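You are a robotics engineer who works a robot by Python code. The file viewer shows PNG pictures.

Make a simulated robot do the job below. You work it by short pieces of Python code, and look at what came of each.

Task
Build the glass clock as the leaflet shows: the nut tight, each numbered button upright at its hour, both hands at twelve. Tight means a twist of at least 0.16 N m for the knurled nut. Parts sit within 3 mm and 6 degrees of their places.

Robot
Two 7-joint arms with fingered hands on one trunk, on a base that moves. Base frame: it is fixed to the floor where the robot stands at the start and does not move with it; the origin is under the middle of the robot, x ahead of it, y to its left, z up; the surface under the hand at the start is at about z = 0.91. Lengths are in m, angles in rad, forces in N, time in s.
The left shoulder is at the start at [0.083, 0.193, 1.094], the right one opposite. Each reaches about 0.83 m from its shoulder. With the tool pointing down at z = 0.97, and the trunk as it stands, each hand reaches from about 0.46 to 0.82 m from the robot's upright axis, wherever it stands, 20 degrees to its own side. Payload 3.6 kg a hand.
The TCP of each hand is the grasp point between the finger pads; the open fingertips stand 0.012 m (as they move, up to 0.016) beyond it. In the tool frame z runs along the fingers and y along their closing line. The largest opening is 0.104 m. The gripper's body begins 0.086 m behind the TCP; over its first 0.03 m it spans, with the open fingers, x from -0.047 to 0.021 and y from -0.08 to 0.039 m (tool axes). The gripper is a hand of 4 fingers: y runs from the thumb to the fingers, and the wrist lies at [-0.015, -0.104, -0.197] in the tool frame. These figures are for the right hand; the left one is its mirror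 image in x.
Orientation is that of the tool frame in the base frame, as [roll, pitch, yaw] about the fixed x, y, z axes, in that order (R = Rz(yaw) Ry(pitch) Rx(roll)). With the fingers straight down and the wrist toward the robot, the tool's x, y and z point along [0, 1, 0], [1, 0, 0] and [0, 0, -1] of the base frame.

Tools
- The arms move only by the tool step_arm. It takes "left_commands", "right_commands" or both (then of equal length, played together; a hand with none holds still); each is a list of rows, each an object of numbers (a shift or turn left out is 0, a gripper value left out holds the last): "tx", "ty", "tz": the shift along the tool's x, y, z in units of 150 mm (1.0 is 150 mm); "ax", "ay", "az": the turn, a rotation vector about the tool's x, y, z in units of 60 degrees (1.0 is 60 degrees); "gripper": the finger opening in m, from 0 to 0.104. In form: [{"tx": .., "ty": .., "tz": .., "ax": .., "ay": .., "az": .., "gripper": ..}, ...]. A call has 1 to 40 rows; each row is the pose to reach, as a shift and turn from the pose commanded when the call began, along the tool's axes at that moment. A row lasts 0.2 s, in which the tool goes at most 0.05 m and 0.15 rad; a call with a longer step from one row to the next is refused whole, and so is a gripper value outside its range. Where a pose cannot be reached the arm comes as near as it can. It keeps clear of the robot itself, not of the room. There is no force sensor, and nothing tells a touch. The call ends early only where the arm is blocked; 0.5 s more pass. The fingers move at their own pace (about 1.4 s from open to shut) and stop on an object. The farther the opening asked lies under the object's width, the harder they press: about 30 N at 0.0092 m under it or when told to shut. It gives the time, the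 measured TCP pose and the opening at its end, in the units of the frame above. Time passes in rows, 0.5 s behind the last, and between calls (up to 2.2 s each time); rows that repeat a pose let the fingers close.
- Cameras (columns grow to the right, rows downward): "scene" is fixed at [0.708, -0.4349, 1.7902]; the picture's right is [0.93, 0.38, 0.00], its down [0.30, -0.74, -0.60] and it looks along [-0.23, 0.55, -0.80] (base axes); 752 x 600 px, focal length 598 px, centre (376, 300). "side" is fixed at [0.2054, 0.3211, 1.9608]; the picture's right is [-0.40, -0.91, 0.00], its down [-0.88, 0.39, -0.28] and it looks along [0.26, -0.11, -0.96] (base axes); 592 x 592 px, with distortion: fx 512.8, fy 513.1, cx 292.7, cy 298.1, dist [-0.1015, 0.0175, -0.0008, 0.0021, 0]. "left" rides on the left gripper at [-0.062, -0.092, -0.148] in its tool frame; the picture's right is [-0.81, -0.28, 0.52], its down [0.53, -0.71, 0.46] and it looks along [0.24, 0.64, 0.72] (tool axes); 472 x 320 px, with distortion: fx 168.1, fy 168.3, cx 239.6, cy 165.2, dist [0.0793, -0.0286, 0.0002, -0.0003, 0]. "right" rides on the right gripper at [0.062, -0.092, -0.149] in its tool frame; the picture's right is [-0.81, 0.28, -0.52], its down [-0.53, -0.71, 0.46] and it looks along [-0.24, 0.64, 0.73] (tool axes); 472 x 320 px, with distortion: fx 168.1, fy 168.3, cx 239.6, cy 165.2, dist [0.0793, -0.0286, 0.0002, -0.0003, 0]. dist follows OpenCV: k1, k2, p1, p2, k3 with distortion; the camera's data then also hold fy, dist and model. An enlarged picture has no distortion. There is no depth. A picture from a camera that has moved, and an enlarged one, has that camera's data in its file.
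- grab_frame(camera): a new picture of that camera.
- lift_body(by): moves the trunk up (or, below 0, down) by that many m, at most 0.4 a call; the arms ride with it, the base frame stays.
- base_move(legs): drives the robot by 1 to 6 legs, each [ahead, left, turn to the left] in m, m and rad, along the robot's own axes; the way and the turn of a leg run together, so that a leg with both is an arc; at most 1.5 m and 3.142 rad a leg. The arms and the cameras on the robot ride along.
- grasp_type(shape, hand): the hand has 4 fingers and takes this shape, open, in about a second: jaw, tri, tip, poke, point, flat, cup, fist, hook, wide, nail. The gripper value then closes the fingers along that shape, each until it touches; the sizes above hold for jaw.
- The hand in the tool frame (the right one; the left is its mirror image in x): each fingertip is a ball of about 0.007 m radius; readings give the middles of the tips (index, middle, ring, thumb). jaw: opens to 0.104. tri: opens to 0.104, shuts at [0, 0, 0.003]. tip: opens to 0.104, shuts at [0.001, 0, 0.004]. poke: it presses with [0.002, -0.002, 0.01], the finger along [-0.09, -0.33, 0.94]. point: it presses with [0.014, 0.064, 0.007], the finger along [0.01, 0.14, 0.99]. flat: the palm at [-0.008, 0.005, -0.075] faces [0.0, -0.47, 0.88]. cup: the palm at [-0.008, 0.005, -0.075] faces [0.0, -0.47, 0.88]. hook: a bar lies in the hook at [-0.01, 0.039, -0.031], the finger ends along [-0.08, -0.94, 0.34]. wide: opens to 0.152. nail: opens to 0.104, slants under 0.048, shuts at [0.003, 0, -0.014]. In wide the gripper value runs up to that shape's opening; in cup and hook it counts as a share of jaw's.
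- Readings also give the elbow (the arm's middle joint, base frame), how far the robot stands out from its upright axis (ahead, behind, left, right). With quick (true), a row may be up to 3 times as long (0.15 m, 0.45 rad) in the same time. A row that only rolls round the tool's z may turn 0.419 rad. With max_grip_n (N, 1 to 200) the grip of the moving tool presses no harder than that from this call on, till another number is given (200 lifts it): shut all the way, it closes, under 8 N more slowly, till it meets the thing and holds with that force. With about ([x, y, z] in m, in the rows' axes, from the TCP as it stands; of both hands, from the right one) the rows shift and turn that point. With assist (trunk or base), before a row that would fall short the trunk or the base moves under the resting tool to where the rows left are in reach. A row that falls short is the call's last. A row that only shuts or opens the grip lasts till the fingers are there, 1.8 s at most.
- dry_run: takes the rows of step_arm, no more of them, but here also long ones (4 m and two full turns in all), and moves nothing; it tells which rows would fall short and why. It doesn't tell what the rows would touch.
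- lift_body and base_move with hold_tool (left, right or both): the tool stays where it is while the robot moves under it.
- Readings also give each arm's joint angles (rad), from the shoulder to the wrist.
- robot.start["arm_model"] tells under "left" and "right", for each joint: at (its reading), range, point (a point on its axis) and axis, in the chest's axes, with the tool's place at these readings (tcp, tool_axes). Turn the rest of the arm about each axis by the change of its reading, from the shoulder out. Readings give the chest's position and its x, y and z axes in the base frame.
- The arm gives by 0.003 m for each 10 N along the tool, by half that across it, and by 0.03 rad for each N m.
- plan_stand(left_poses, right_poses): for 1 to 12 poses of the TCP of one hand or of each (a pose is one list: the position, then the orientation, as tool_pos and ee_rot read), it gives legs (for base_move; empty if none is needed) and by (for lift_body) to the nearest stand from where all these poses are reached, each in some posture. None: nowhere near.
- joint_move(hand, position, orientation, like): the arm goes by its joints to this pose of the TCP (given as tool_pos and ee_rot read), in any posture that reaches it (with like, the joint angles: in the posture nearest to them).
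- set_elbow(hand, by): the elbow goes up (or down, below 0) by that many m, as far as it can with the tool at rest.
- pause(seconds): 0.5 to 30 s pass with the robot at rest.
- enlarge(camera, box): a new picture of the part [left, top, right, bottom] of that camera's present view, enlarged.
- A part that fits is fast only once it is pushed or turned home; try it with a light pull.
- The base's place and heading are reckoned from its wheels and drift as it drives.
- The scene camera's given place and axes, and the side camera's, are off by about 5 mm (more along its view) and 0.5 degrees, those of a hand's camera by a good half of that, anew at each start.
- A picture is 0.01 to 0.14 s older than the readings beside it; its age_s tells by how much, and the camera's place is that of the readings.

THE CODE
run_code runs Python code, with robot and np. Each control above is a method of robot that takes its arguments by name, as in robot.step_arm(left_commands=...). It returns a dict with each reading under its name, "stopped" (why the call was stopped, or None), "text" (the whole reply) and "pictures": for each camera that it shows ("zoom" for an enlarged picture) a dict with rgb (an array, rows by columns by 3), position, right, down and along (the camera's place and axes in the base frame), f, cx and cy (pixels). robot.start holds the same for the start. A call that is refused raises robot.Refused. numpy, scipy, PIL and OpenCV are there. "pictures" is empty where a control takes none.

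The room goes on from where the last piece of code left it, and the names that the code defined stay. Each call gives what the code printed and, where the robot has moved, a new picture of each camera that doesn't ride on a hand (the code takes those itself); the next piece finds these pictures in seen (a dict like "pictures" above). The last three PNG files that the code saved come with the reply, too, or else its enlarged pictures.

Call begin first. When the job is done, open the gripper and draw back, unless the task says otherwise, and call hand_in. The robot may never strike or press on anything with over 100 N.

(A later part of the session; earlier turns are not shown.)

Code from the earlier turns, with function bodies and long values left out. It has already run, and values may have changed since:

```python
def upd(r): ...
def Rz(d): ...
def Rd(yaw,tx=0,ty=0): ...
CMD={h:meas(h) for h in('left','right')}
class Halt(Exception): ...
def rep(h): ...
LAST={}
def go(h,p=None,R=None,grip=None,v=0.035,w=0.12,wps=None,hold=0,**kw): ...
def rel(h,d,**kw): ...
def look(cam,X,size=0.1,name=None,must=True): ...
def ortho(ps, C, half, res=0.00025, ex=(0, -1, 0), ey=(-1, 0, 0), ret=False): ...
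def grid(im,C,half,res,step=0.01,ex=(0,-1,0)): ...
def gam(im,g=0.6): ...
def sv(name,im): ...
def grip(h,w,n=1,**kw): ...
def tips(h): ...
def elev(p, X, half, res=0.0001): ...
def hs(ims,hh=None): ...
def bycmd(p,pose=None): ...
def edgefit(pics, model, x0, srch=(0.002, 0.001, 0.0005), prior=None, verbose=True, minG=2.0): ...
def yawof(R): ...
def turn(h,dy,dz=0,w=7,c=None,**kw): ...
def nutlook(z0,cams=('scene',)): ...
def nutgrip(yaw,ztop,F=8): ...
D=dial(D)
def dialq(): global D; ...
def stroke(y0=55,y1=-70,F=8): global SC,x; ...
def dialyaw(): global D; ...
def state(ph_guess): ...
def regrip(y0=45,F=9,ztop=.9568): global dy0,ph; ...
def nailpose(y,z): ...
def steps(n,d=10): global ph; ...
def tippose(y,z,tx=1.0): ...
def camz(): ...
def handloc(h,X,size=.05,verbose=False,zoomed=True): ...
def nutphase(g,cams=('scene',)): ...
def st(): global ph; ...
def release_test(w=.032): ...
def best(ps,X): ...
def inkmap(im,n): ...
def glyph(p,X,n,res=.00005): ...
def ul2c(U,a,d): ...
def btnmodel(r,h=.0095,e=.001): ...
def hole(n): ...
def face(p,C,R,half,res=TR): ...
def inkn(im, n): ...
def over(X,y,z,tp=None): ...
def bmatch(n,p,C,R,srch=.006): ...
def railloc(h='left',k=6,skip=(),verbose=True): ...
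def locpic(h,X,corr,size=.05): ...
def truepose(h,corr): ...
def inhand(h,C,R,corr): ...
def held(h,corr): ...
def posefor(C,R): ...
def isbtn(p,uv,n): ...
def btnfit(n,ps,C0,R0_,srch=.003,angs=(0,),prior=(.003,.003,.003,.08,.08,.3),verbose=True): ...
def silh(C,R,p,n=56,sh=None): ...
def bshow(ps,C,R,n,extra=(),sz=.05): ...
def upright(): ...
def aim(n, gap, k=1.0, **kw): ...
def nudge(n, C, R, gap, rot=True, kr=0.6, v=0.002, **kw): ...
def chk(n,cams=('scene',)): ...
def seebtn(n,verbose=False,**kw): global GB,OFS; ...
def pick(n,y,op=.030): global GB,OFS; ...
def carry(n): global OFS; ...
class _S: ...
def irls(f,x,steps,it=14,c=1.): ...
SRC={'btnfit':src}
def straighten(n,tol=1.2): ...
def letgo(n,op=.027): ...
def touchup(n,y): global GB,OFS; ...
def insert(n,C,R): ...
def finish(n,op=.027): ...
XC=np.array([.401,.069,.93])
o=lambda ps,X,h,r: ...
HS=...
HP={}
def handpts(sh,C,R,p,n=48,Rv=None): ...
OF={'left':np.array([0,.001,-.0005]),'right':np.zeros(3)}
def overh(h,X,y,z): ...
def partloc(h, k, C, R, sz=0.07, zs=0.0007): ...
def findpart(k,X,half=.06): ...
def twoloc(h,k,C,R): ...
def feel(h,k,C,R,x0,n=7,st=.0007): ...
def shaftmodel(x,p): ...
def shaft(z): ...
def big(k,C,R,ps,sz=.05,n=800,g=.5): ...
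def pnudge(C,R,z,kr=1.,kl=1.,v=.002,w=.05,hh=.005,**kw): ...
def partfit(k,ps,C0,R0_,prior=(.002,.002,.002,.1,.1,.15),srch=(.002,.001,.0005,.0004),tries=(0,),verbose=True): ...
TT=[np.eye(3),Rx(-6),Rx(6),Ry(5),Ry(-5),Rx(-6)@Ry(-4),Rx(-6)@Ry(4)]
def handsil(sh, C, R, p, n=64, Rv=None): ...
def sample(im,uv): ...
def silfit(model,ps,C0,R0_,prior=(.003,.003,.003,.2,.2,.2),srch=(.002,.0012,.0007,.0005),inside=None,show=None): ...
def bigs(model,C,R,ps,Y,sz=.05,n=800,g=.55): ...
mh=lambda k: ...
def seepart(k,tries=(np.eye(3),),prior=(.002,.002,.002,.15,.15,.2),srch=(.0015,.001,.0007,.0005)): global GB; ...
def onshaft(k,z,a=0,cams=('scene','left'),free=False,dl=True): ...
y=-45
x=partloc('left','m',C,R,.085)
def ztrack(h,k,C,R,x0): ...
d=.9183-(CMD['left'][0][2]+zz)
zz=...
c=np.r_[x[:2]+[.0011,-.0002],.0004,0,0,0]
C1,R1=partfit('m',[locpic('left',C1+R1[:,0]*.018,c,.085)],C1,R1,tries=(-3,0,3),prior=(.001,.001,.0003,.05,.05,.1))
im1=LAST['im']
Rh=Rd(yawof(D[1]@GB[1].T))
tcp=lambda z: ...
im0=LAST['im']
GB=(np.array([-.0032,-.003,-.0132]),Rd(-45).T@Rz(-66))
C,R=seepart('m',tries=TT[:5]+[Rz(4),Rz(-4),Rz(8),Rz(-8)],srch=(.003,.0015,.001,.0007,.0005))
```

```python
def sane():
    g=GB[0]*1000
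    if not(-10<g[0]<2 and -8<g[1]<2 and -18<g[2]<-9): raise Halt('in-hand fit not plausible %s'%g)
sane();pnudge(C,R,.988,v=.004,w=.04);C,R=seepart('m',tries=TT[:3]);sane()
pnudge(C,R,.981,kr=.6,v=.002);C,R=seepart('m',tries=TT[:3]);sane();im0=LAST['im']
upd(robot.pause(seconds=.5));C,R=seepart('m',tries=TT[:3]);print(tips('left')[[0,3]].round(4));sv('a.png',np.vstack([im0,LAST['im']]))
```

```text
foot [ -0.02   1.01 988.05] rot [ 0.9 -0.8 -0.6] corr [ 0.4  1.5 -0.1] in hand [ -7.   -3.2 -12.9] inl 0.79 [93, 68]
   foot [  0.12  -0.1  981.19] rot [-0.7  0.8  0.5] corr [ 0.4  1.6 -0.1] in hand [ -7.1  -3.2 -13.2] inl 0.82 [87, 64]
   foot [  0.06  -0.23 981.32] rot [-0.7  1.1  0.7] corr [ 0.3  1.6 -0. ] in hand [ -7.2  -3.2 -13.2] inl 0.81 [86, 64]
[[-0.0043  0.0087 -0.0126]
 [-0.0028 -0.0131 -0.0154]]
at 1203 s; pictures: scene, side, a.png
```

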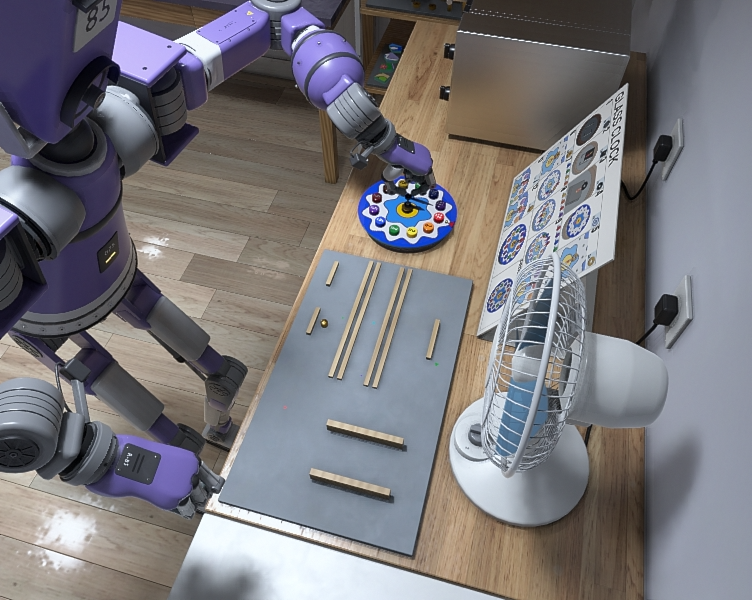

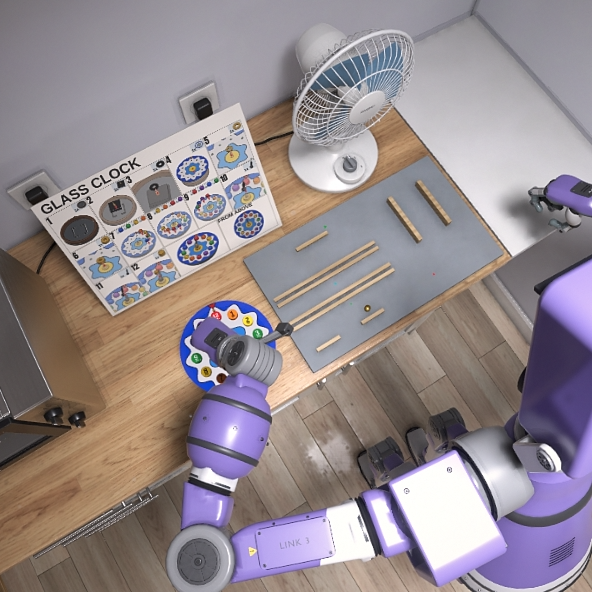

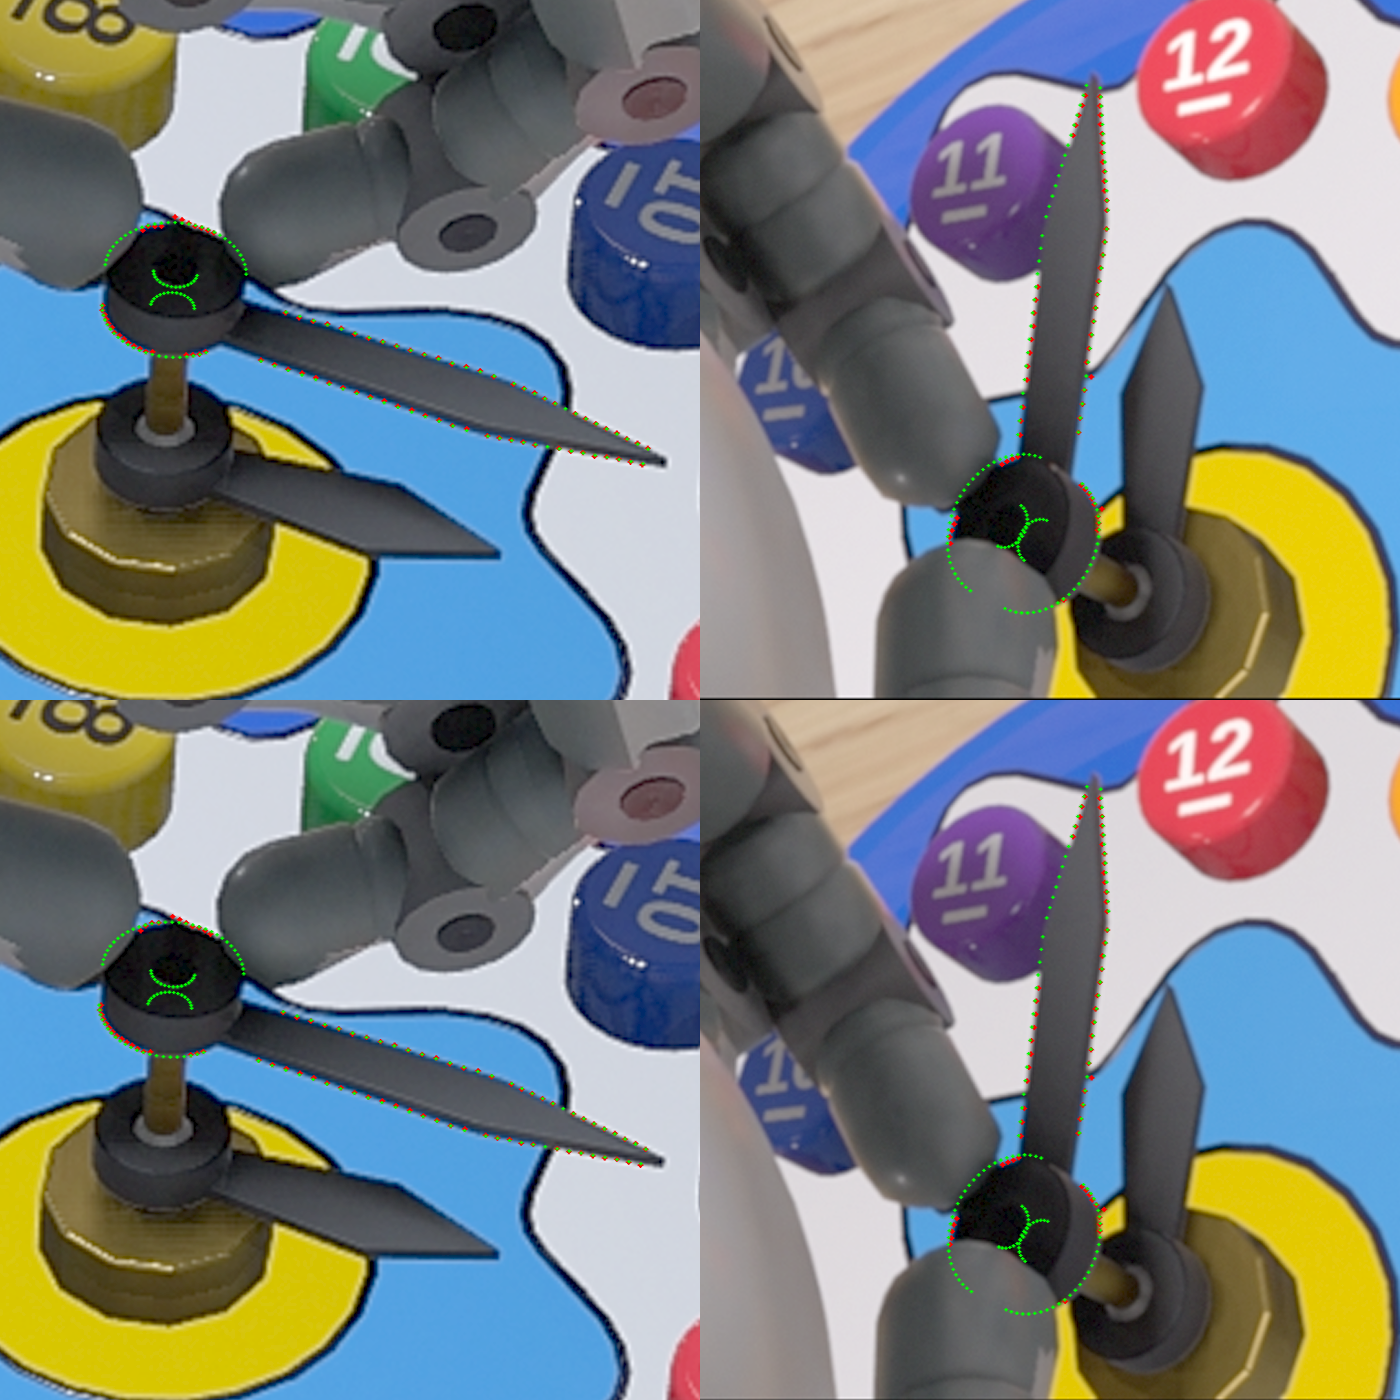

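```python
pnudge(C,R,.9772,kr=0,kl=.5,v=.0015);C,R=seepart('m',tries=TT[:3]);sane()
for i in range(3):
    if np.linalg.norm(LAST['d'][:2])<.0004: break
    pnudge(C,R,.9770-.0003*i,kr=0,kl=.7,v=.0015);C,R=seepart('m',tries=TT[:3]);sane()
im0=LAST['im']
rel('left',[0,0,-.002],v=.001);C,R=seepart('m',tries=TT[:3]);sane()
rel('left',[0,0,-.002],v=.001);C,R=seepart('m',tries=TT[:3]);sv('a.png',np.vstack([im0,LAST['im']]))
```

```text
foot [ -0.07  -0.09 976.62] rot [-0.7  0.9  0.5] corr [ 0.2  1.5 -0.6] in hand [ -7.1  -3.2 -13.2] inl 0.83 [81, 62]
   foot [  0.1   -0.86 975.86] rot [-0.8  1.9  1.5] corr [ 0.2  1.5 -0.2] in hand [ -7.8  -3.3 -14.1] inl 0.86 [80, 60]
   foot [ -0.15   0.1  972.37] rot [-0.3  0.6  0.4] corr [ 0.2  1.5 -0.5] in hand [ -6.9  -3.2 -12.9] inl 0.88 [71, 58]
at 1205 s; pictures: scene, side, a.png
```

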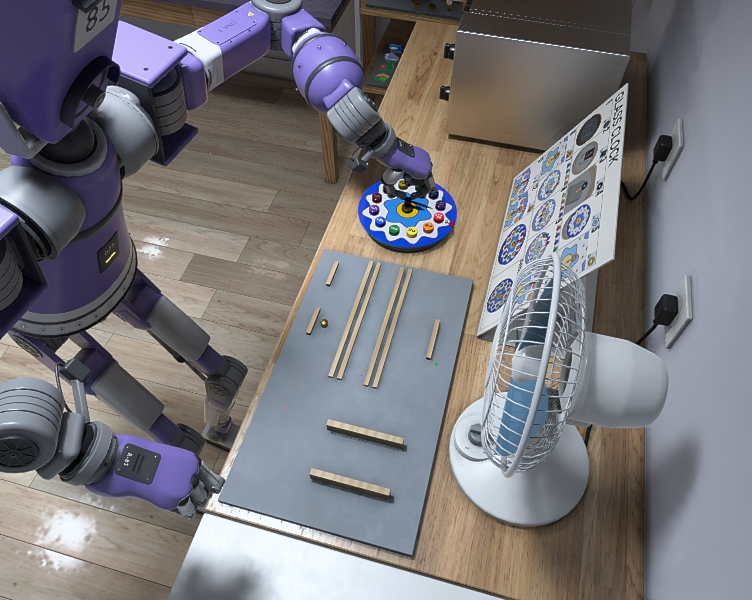

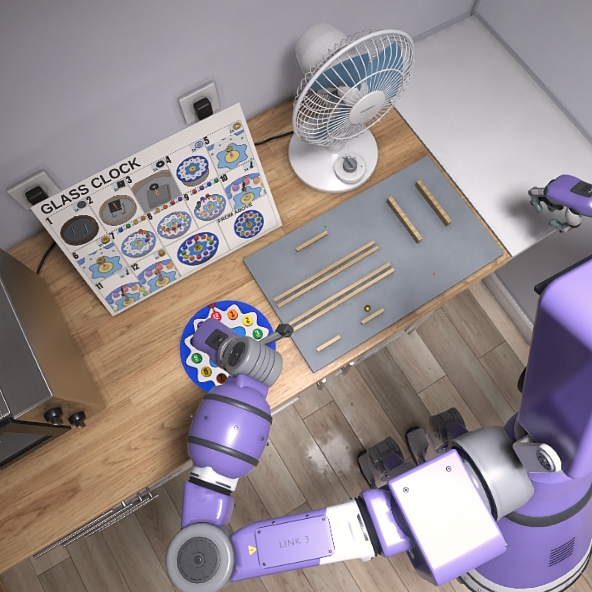

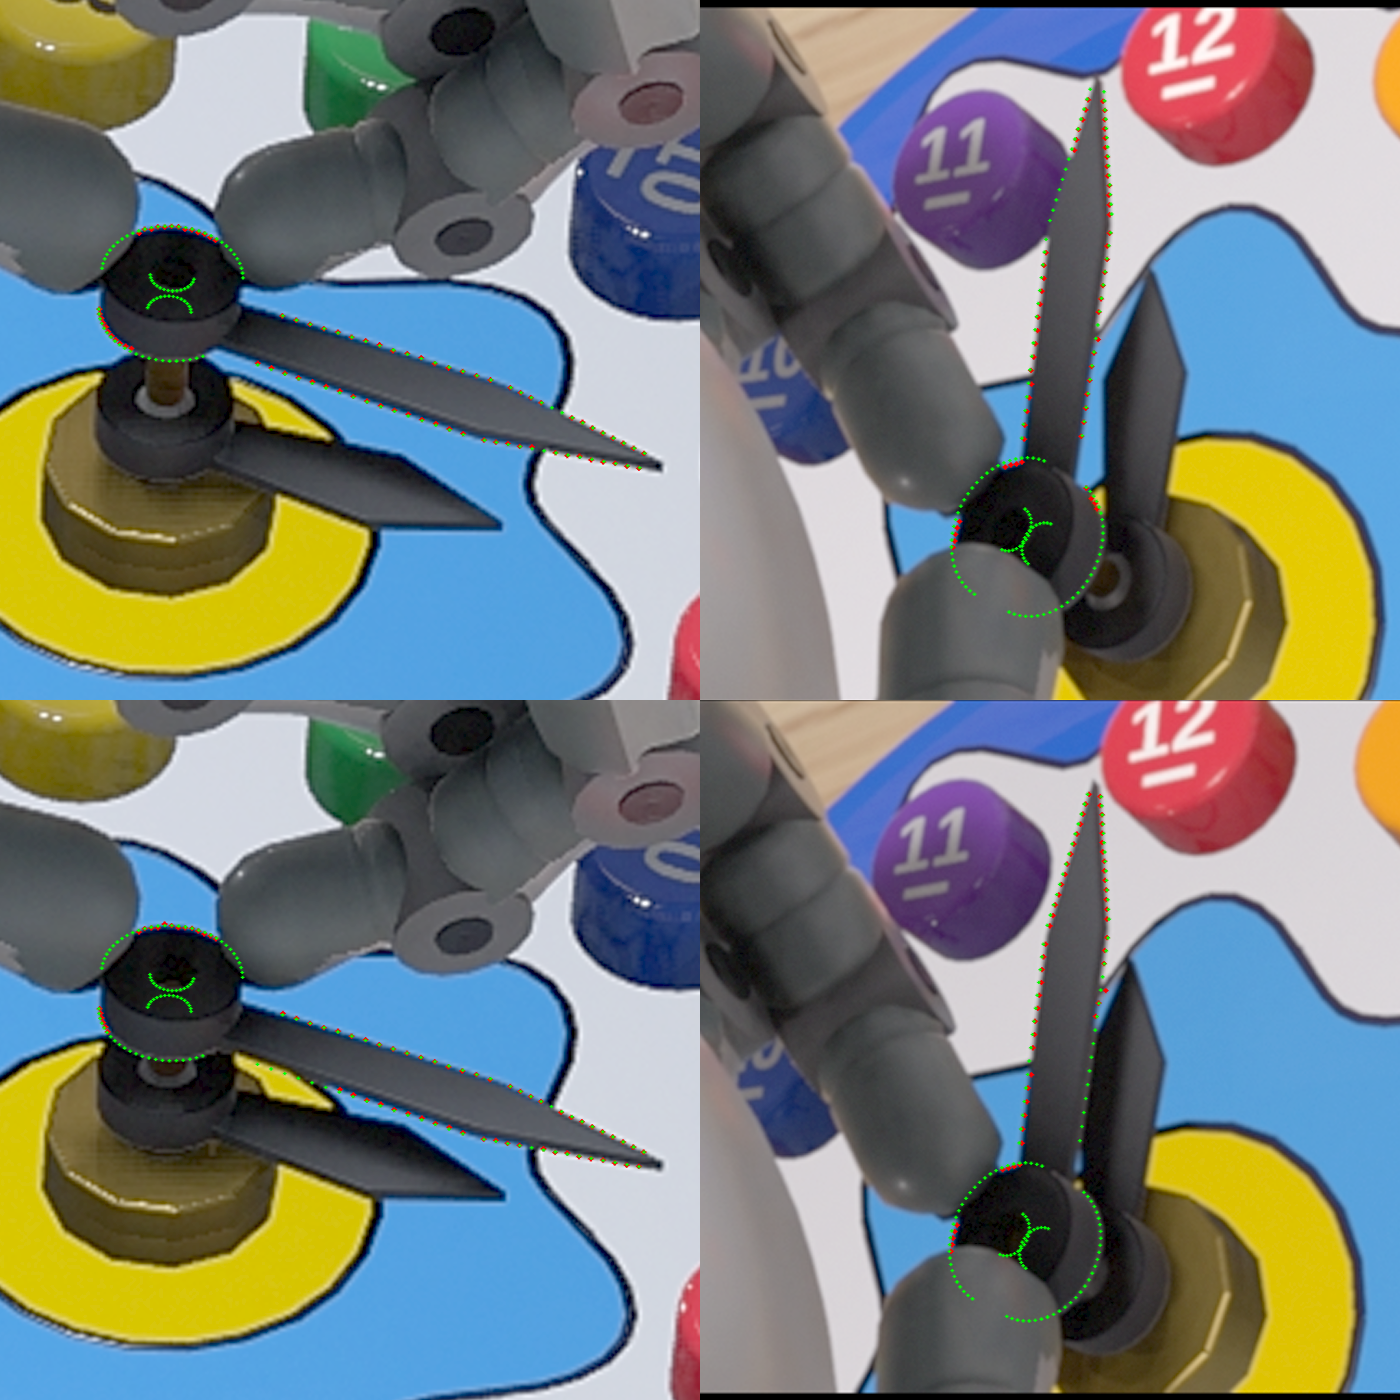

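```python
rel('left',[0,0,-.0035],v=.001);C,R=seepart('m');sane();im0=LAST['im'];z,a=LAST['d'][2],LAST['e'][2]
for i in range(7):
    rel('left',[0,0,-.001],v=.001);z,a=onshaft('m',z-.0005,a)
    if LAST['corr'][2]>.0017 or abs(a)>3: break
sv('a.png',np.vstack([im0,LAST['im']]));print(tips('left')[[0,3]].round(4))
```

```text
foot [ -0.02  -0.32 969.43] rot [1.6 0.6 0.4] corr [ 0.4  1.4 -0.4] in hand [ -7.3  -3.5 -13.3] inl 0.66 [58, 51]
   on shaft: foot z 967.86 [-0. -0.] rot [ 0.   0.  -0.2] inl 0.71 [55, 53] corr [ 0.4  1.4 -0.7]
   on shaft: foot z 966.94 [0. 0.] rot [0.  4.3 4.5] inl 0.71 [52, 46] corr [ 0.1  1.3 -0.5]
[[-0.003   0.0087 -0.0131]
 [-0.0028 -0.0131 -0.0154]]
at 1207 s; pictures: scene, side, a.png
```

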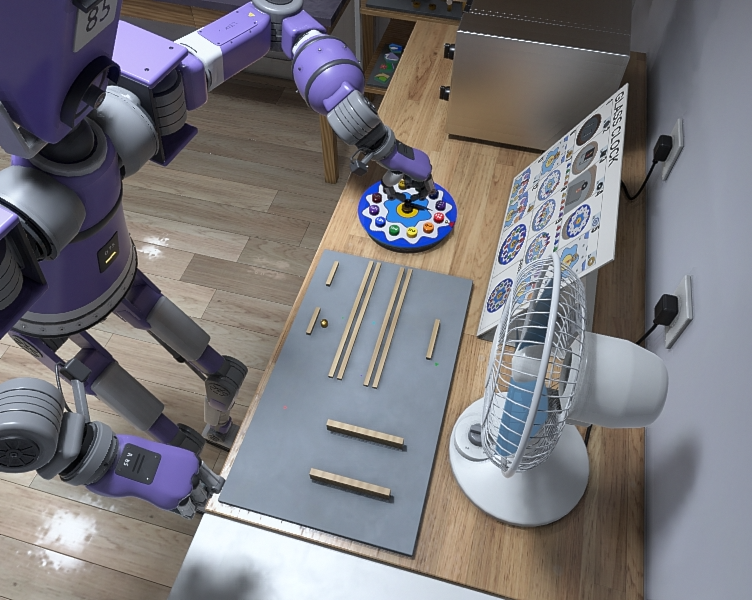

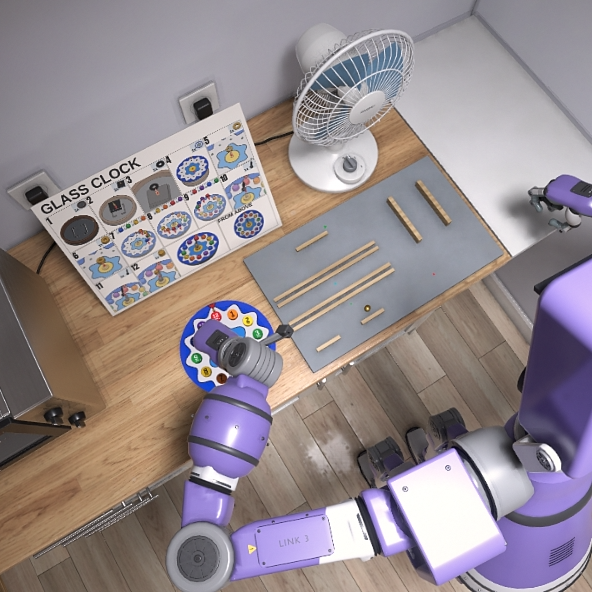

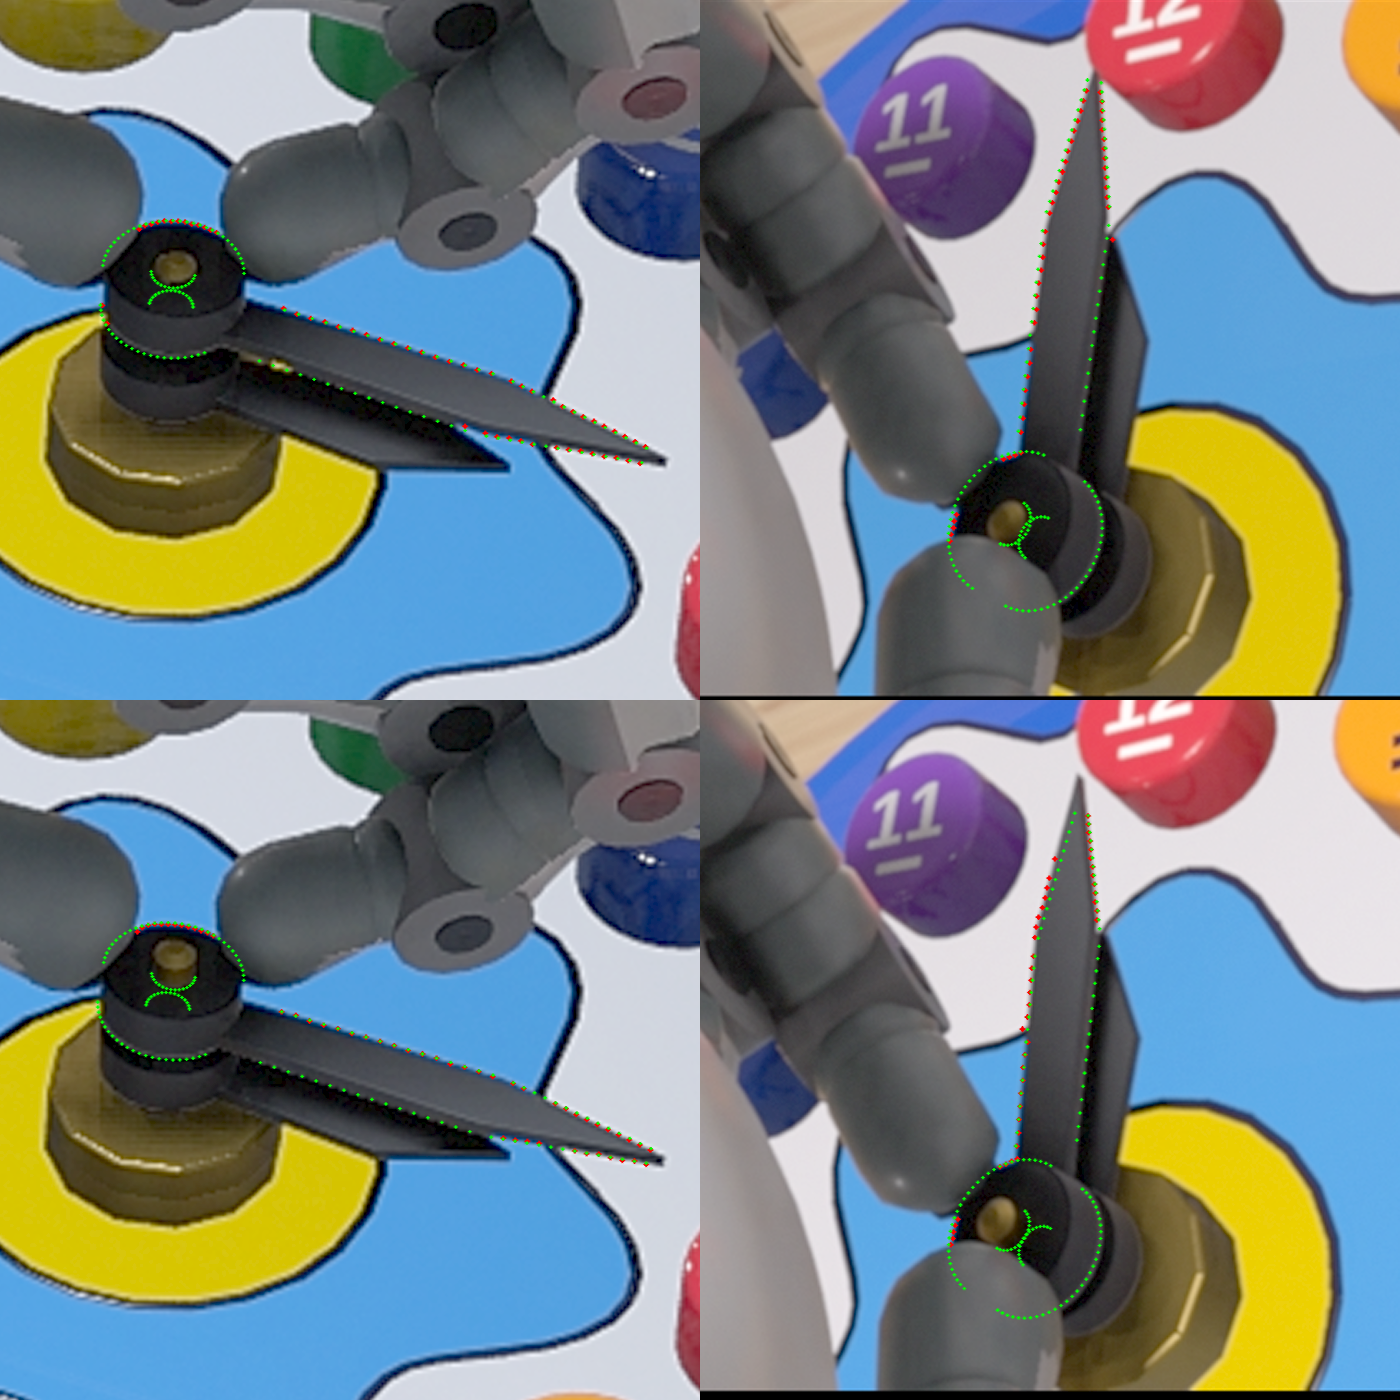

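```python
src=SRC['silfit'].replace("[x[:6]/np.array(prior),","[np.tile(x[:6]/np.array(prior)/20,400),").replace("s.fun[:-6-60*len(ps)]","s.fun[:-2400-60*len(ps)]");SRC['silfit']=src;exec(src)
z,a=onshaft('m',.967,0);im0=LAST['im']
for i in range(6):
    rel('left',[0,0,-.001],v=.001);z,a=onshaft('m',z-.0005,a)
    if LAST['corr'][2]>.0017 or abs(a)>3: break
sv('a.png',np.vstack([im0,LAST['im']]));print(tips('left')[[0,3]].round(4))
```

```text
on shaft: foot z 966.69 [-0.  0.] rot [-0.   0.   2.4] inl 0.71 [32, 51] corr [ 0.1  1.3 -0.5]
   on shaft: foot z 966.14 [-0. -0.] rot [-0.  -0.   3.1] inl 0.41 [55, 52] corr [ 0.4  1.3 -0.4]
[[-0.0041  0.01   -0.0135]
 [-0.0033 -0.014  -0.0154]]
at 1208 s; pictures: scene, side, a.png
```

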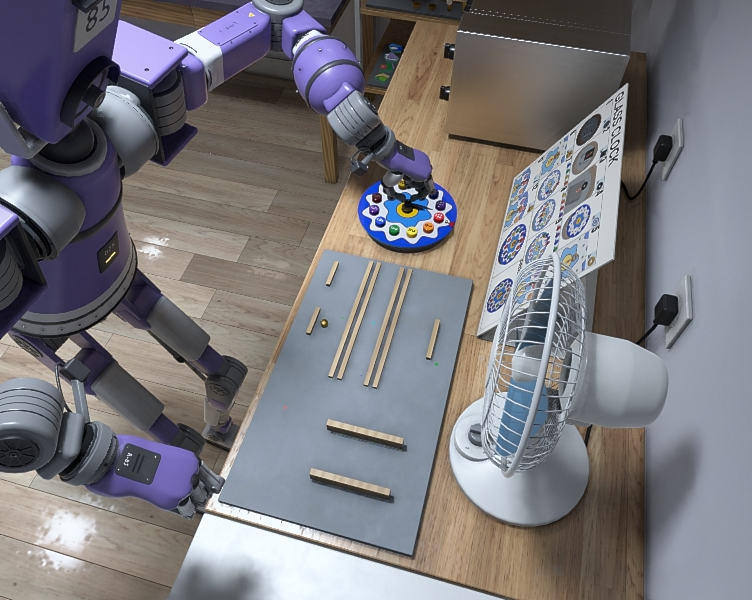

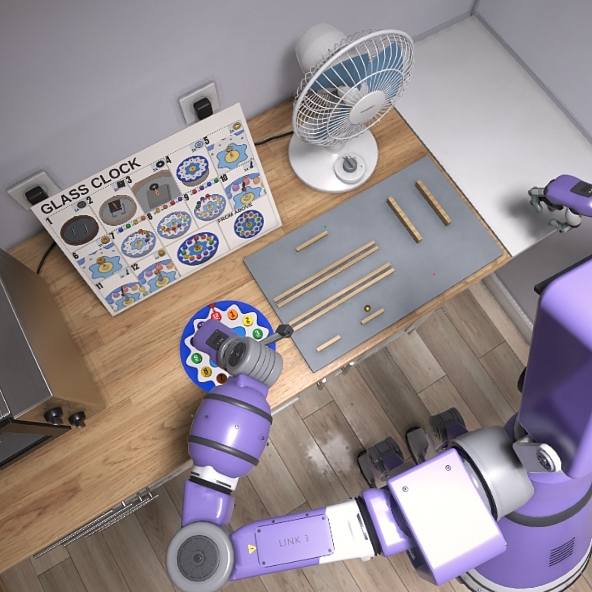

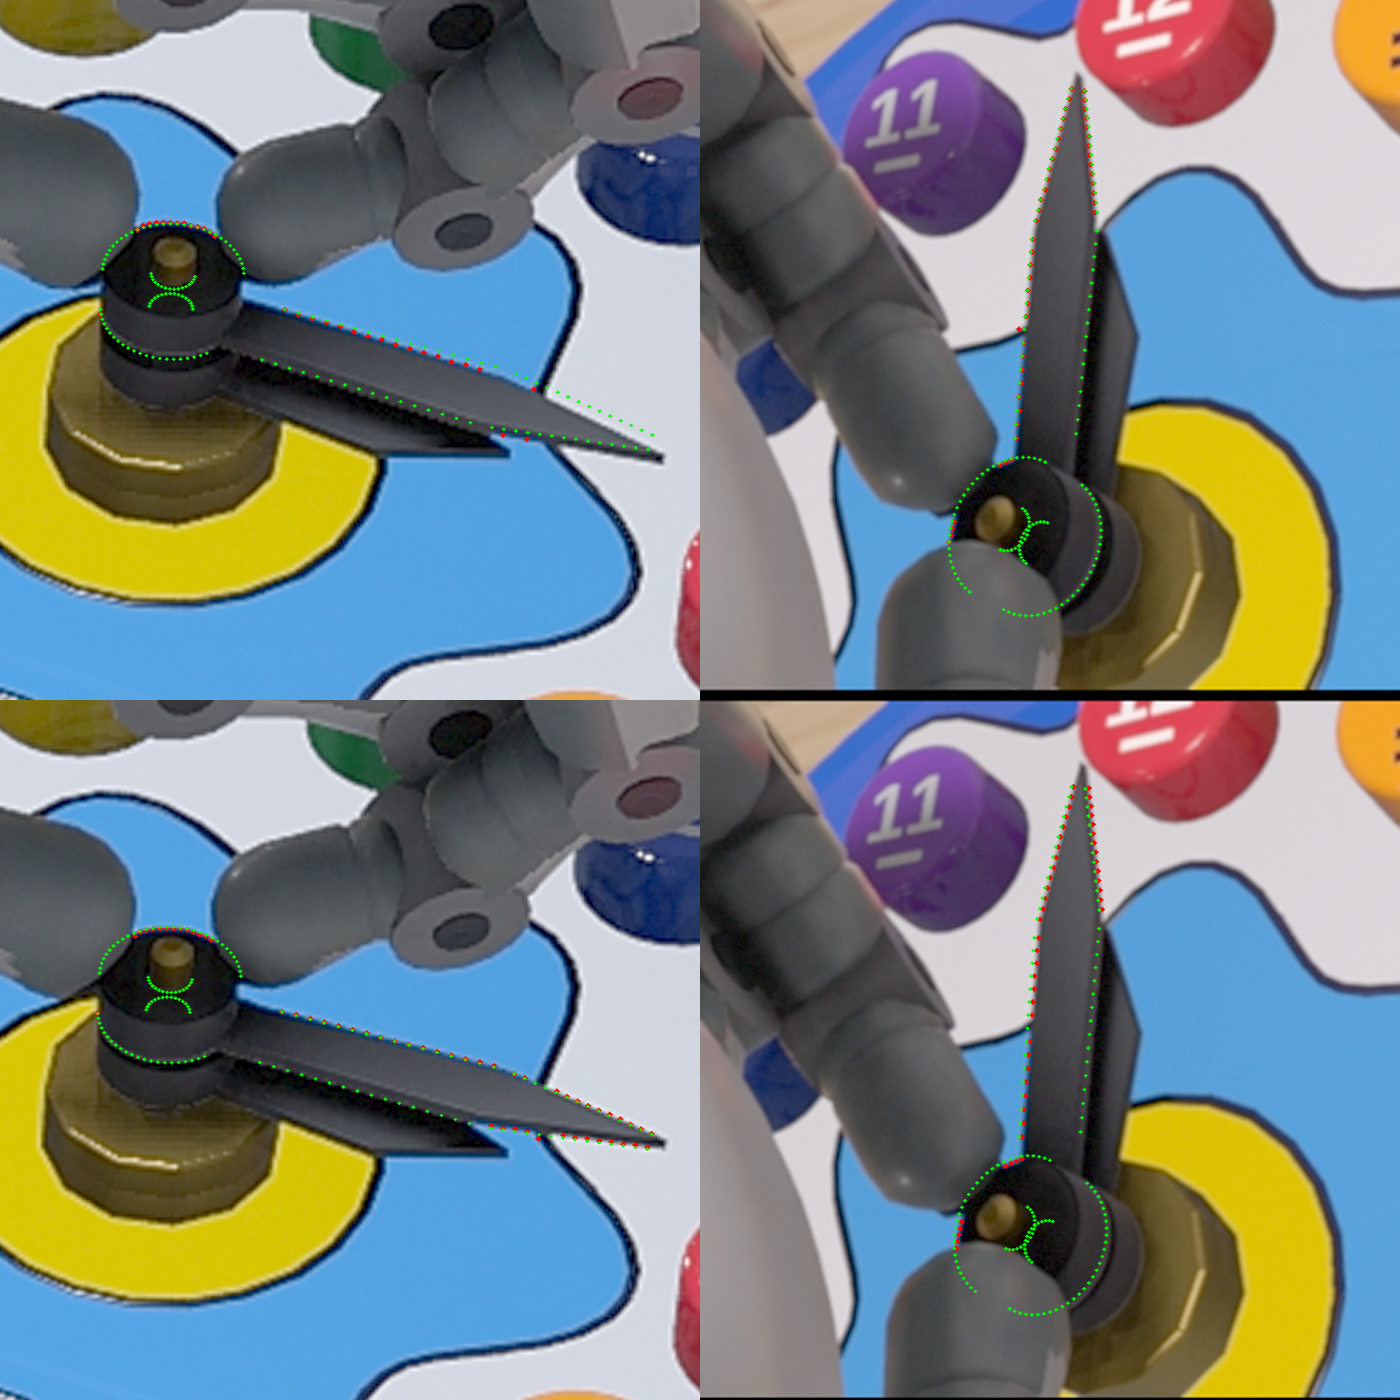

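```python
turn('left',-2,w=1.,c=shaft(0)-LAST['corr'][:3]);z,a=onshaft('m',z,a-2,free=True);z,a=onshaft('m',z,a);im0=LAST['im']
for i in range(5):
    rel('left',[0,0,-.001],v=.001);z,a=onshaft('m',z,a)
    if LAST['corr'][2]>.0019 or abs(a)>4: break
sv('a.png',np.vstack([im0,LAST['im']]));print(tips('left')[[0,3]].round(4))
```

```text
on shaft: foot z 966.32 [-0.47 -0.9 ] rot [ 4.1 -2.5 -0.3] inl 0.64 [52, 56] corr [ 0.4  1.3 -0.5]
   on shaft: foot z 965.98 [-0. -0.] rot [-0. -0.  1.] inl 0.42 [53, 52] corr [ 0.4  1.3 -0.5]
   on shaft: foot z 965.14 [-0. -0.] rot [-0.  -0.   0.8] inl 0.37 [52, 55] corr [ 0.5  1.4 -0.4]
   on shaft: foot z 965.10 [-0. -0.] rot [ 0.  -0.   0.1] inl 0.60 [49, 55] corr [0.6 1.4 0.6]
   on shaft: foot z 965.42 [-0. -0.] rot [ 0.  -0.  -0.3] inl 0.69 [49, 54] corr [0.6 1.4 1.6]
   on shaft: foot z 965.38 [ 0. -0.] rot [ 0.  -0.  -0.5] inl 0.65 [51, 55] corr [0.7 1.3 2.4]
[[-0.0042  0.0089 -0.014 ]
 [-0.0019 -0.0143 -0.0153]]
at 1210 s; pictures: scene, side, a.png
```

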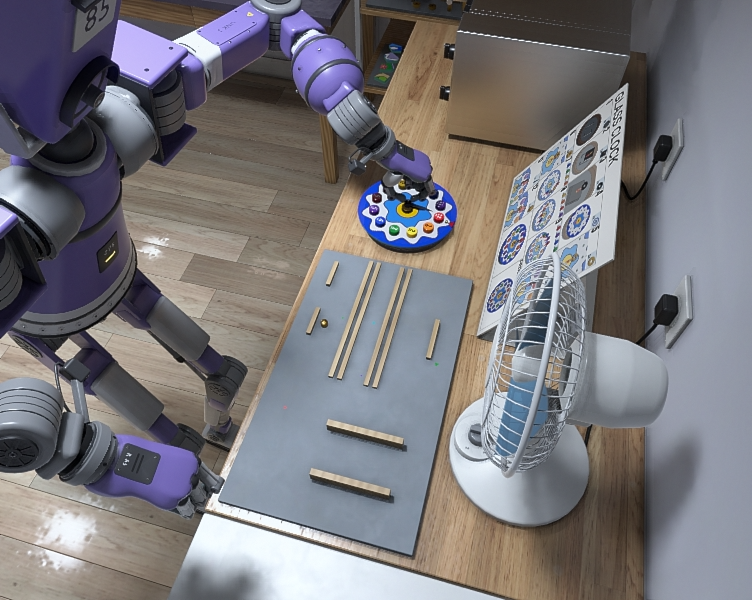

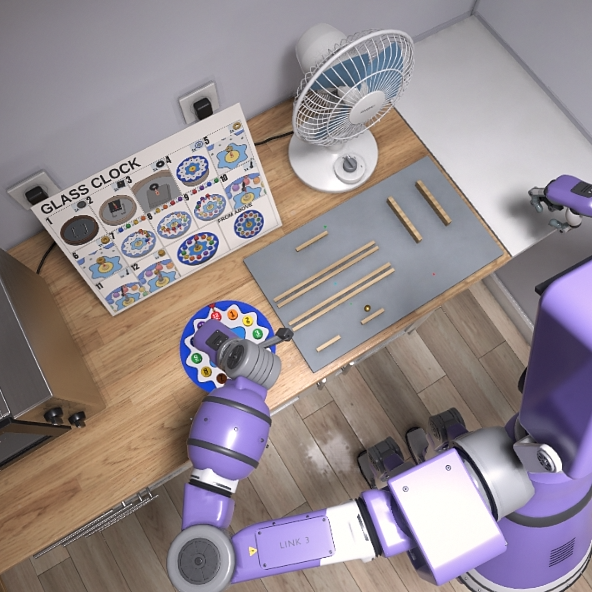

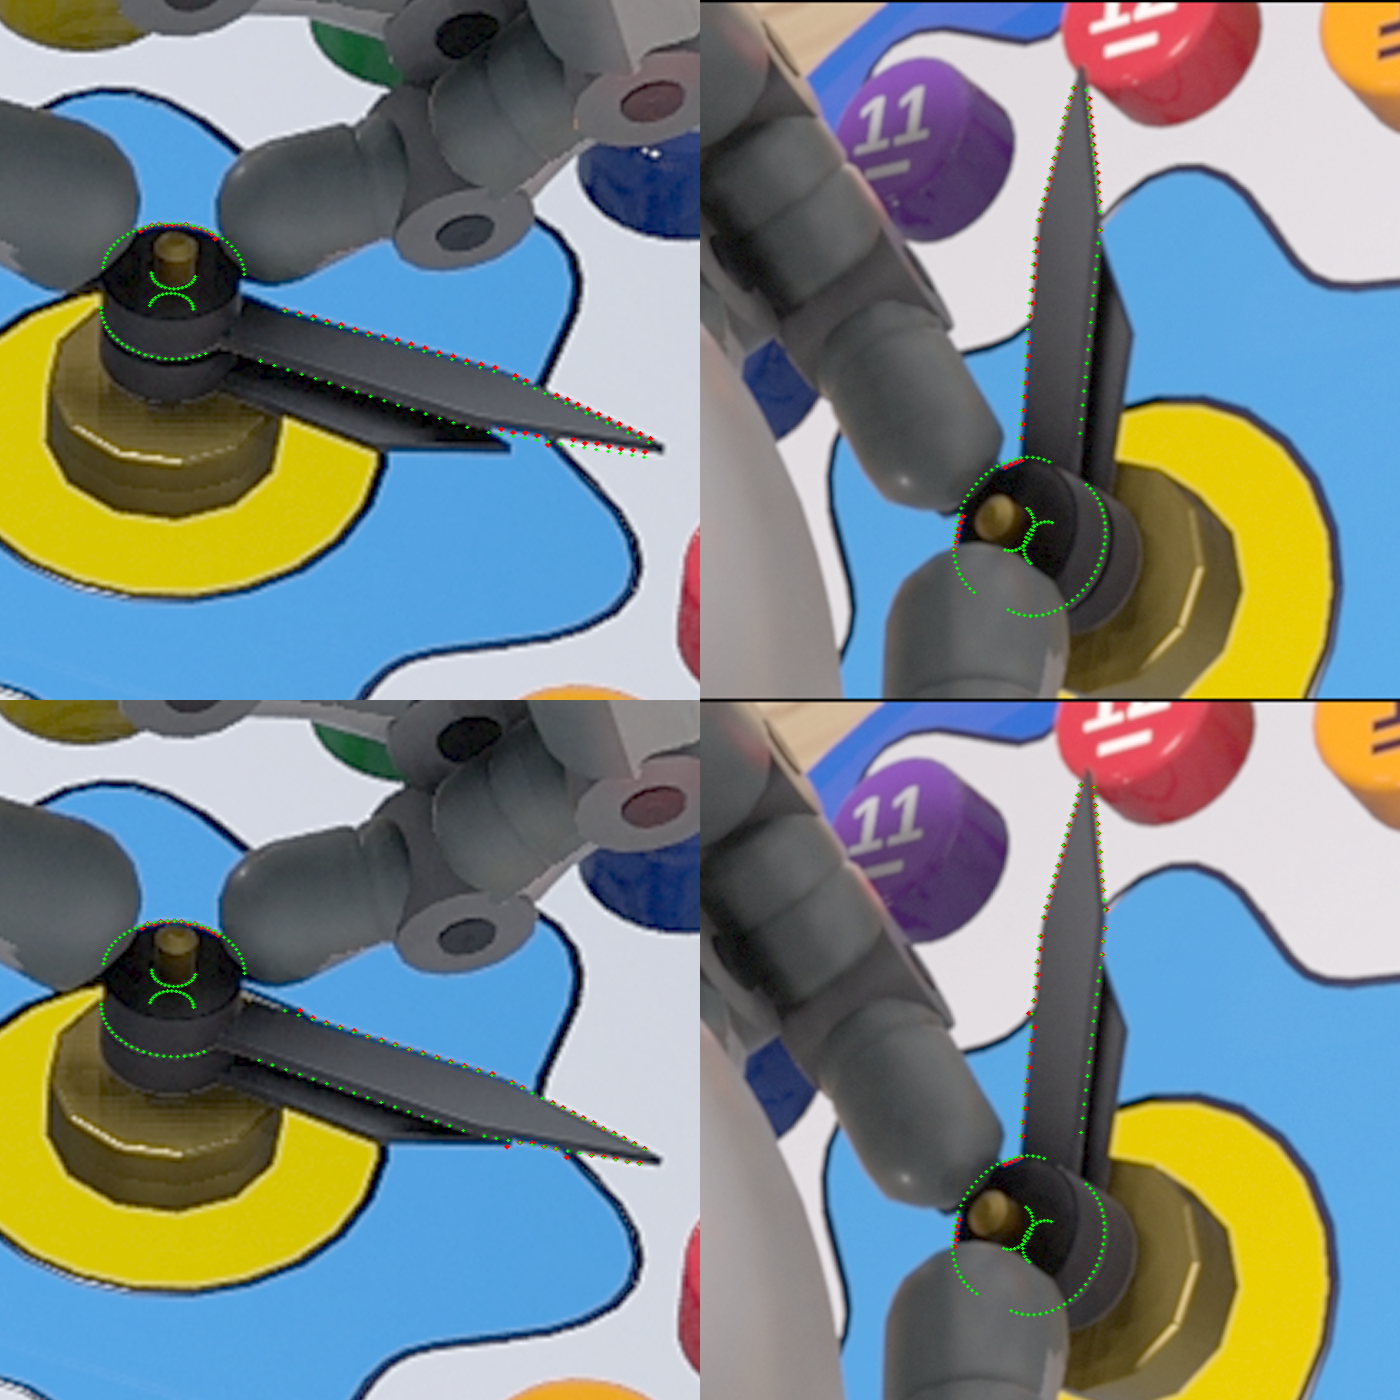

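```python
rel('left',[0,0,.0029],v=.001);z,a=onshaft('m',z,a)
rel('left',[0,0,.0007],v=.001);z,a=onshaft('m',z,a)
rel('left',[0,0,.0005],v=.001);z,a=onshaft('m',z,a)
if z>.9659: raise Halt('came up')
rel('left',[0,0,-.0008],v=.001)
grip('left',.02,n=2);z,a=onshaft('m',z,a);rel('left',[0,0,.025],v=.005)
go('left',wps=[(CMD['left'][0]+[0,0,.03],Rd(20)),(np.array([.38,.47,1.06]),Rd(-15))]);dialq();z,a=onshaft('m',z,a,cams=('scene','side'),free=True,dl=False);sv('a.png',LAST['im'])
X=np.array([*XC[:2],.932]);ps=[look('scene',X,.04),look('side',X,.04)]
sv('b.png',hs([elev(ps[0],X,.012,.00004),grid(gam(ortho(ps[1],np.r_[X[:2],.934],.012,.00004),.7),X,.012,.00004,step=.005),elev(look('scene',shaft(.968),.04),shaft(.968),.012,.00004)]))
```

```text
on shaft: foot z 965.54 [ 0. -0.] rot [ 0.  -0.  -0.3] inl 0.76 [50, 56] corr [0.7 1.4 0. ]
   on shaft: foot z 965.71 [-0. -0.] rot [ 0.  -0.  -0.4] inl 0.70 [50, 55] corr [ 0.7  1.4 -0.6]
   on shaft: foot z 965.71 [-0. -0.] rot [ 0.  -0.  -0.4] inl 0.70 [50, 56] corr [ 0.7  1.4 -1.1]
   on shaft: foot z 965.64 [ 0. -0.] rot [ 0.  -0.  -0.3] inl 0.69 [69, 71] corr [ 0.7  1.4 -0.3]
dial [442.5 368.8 947.5] rpy [-0.1   0.06 -1.71] n [('scene', 16), ('side', 38)] res 0.036
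   on shaft: foot z 965.78 [ 0.01 -0.13] rot [ 2.  -0.  -0.4] inl 0.86 [72, 52] corr
at 1217 s; pictures: scene, side, a.png, b.png
```

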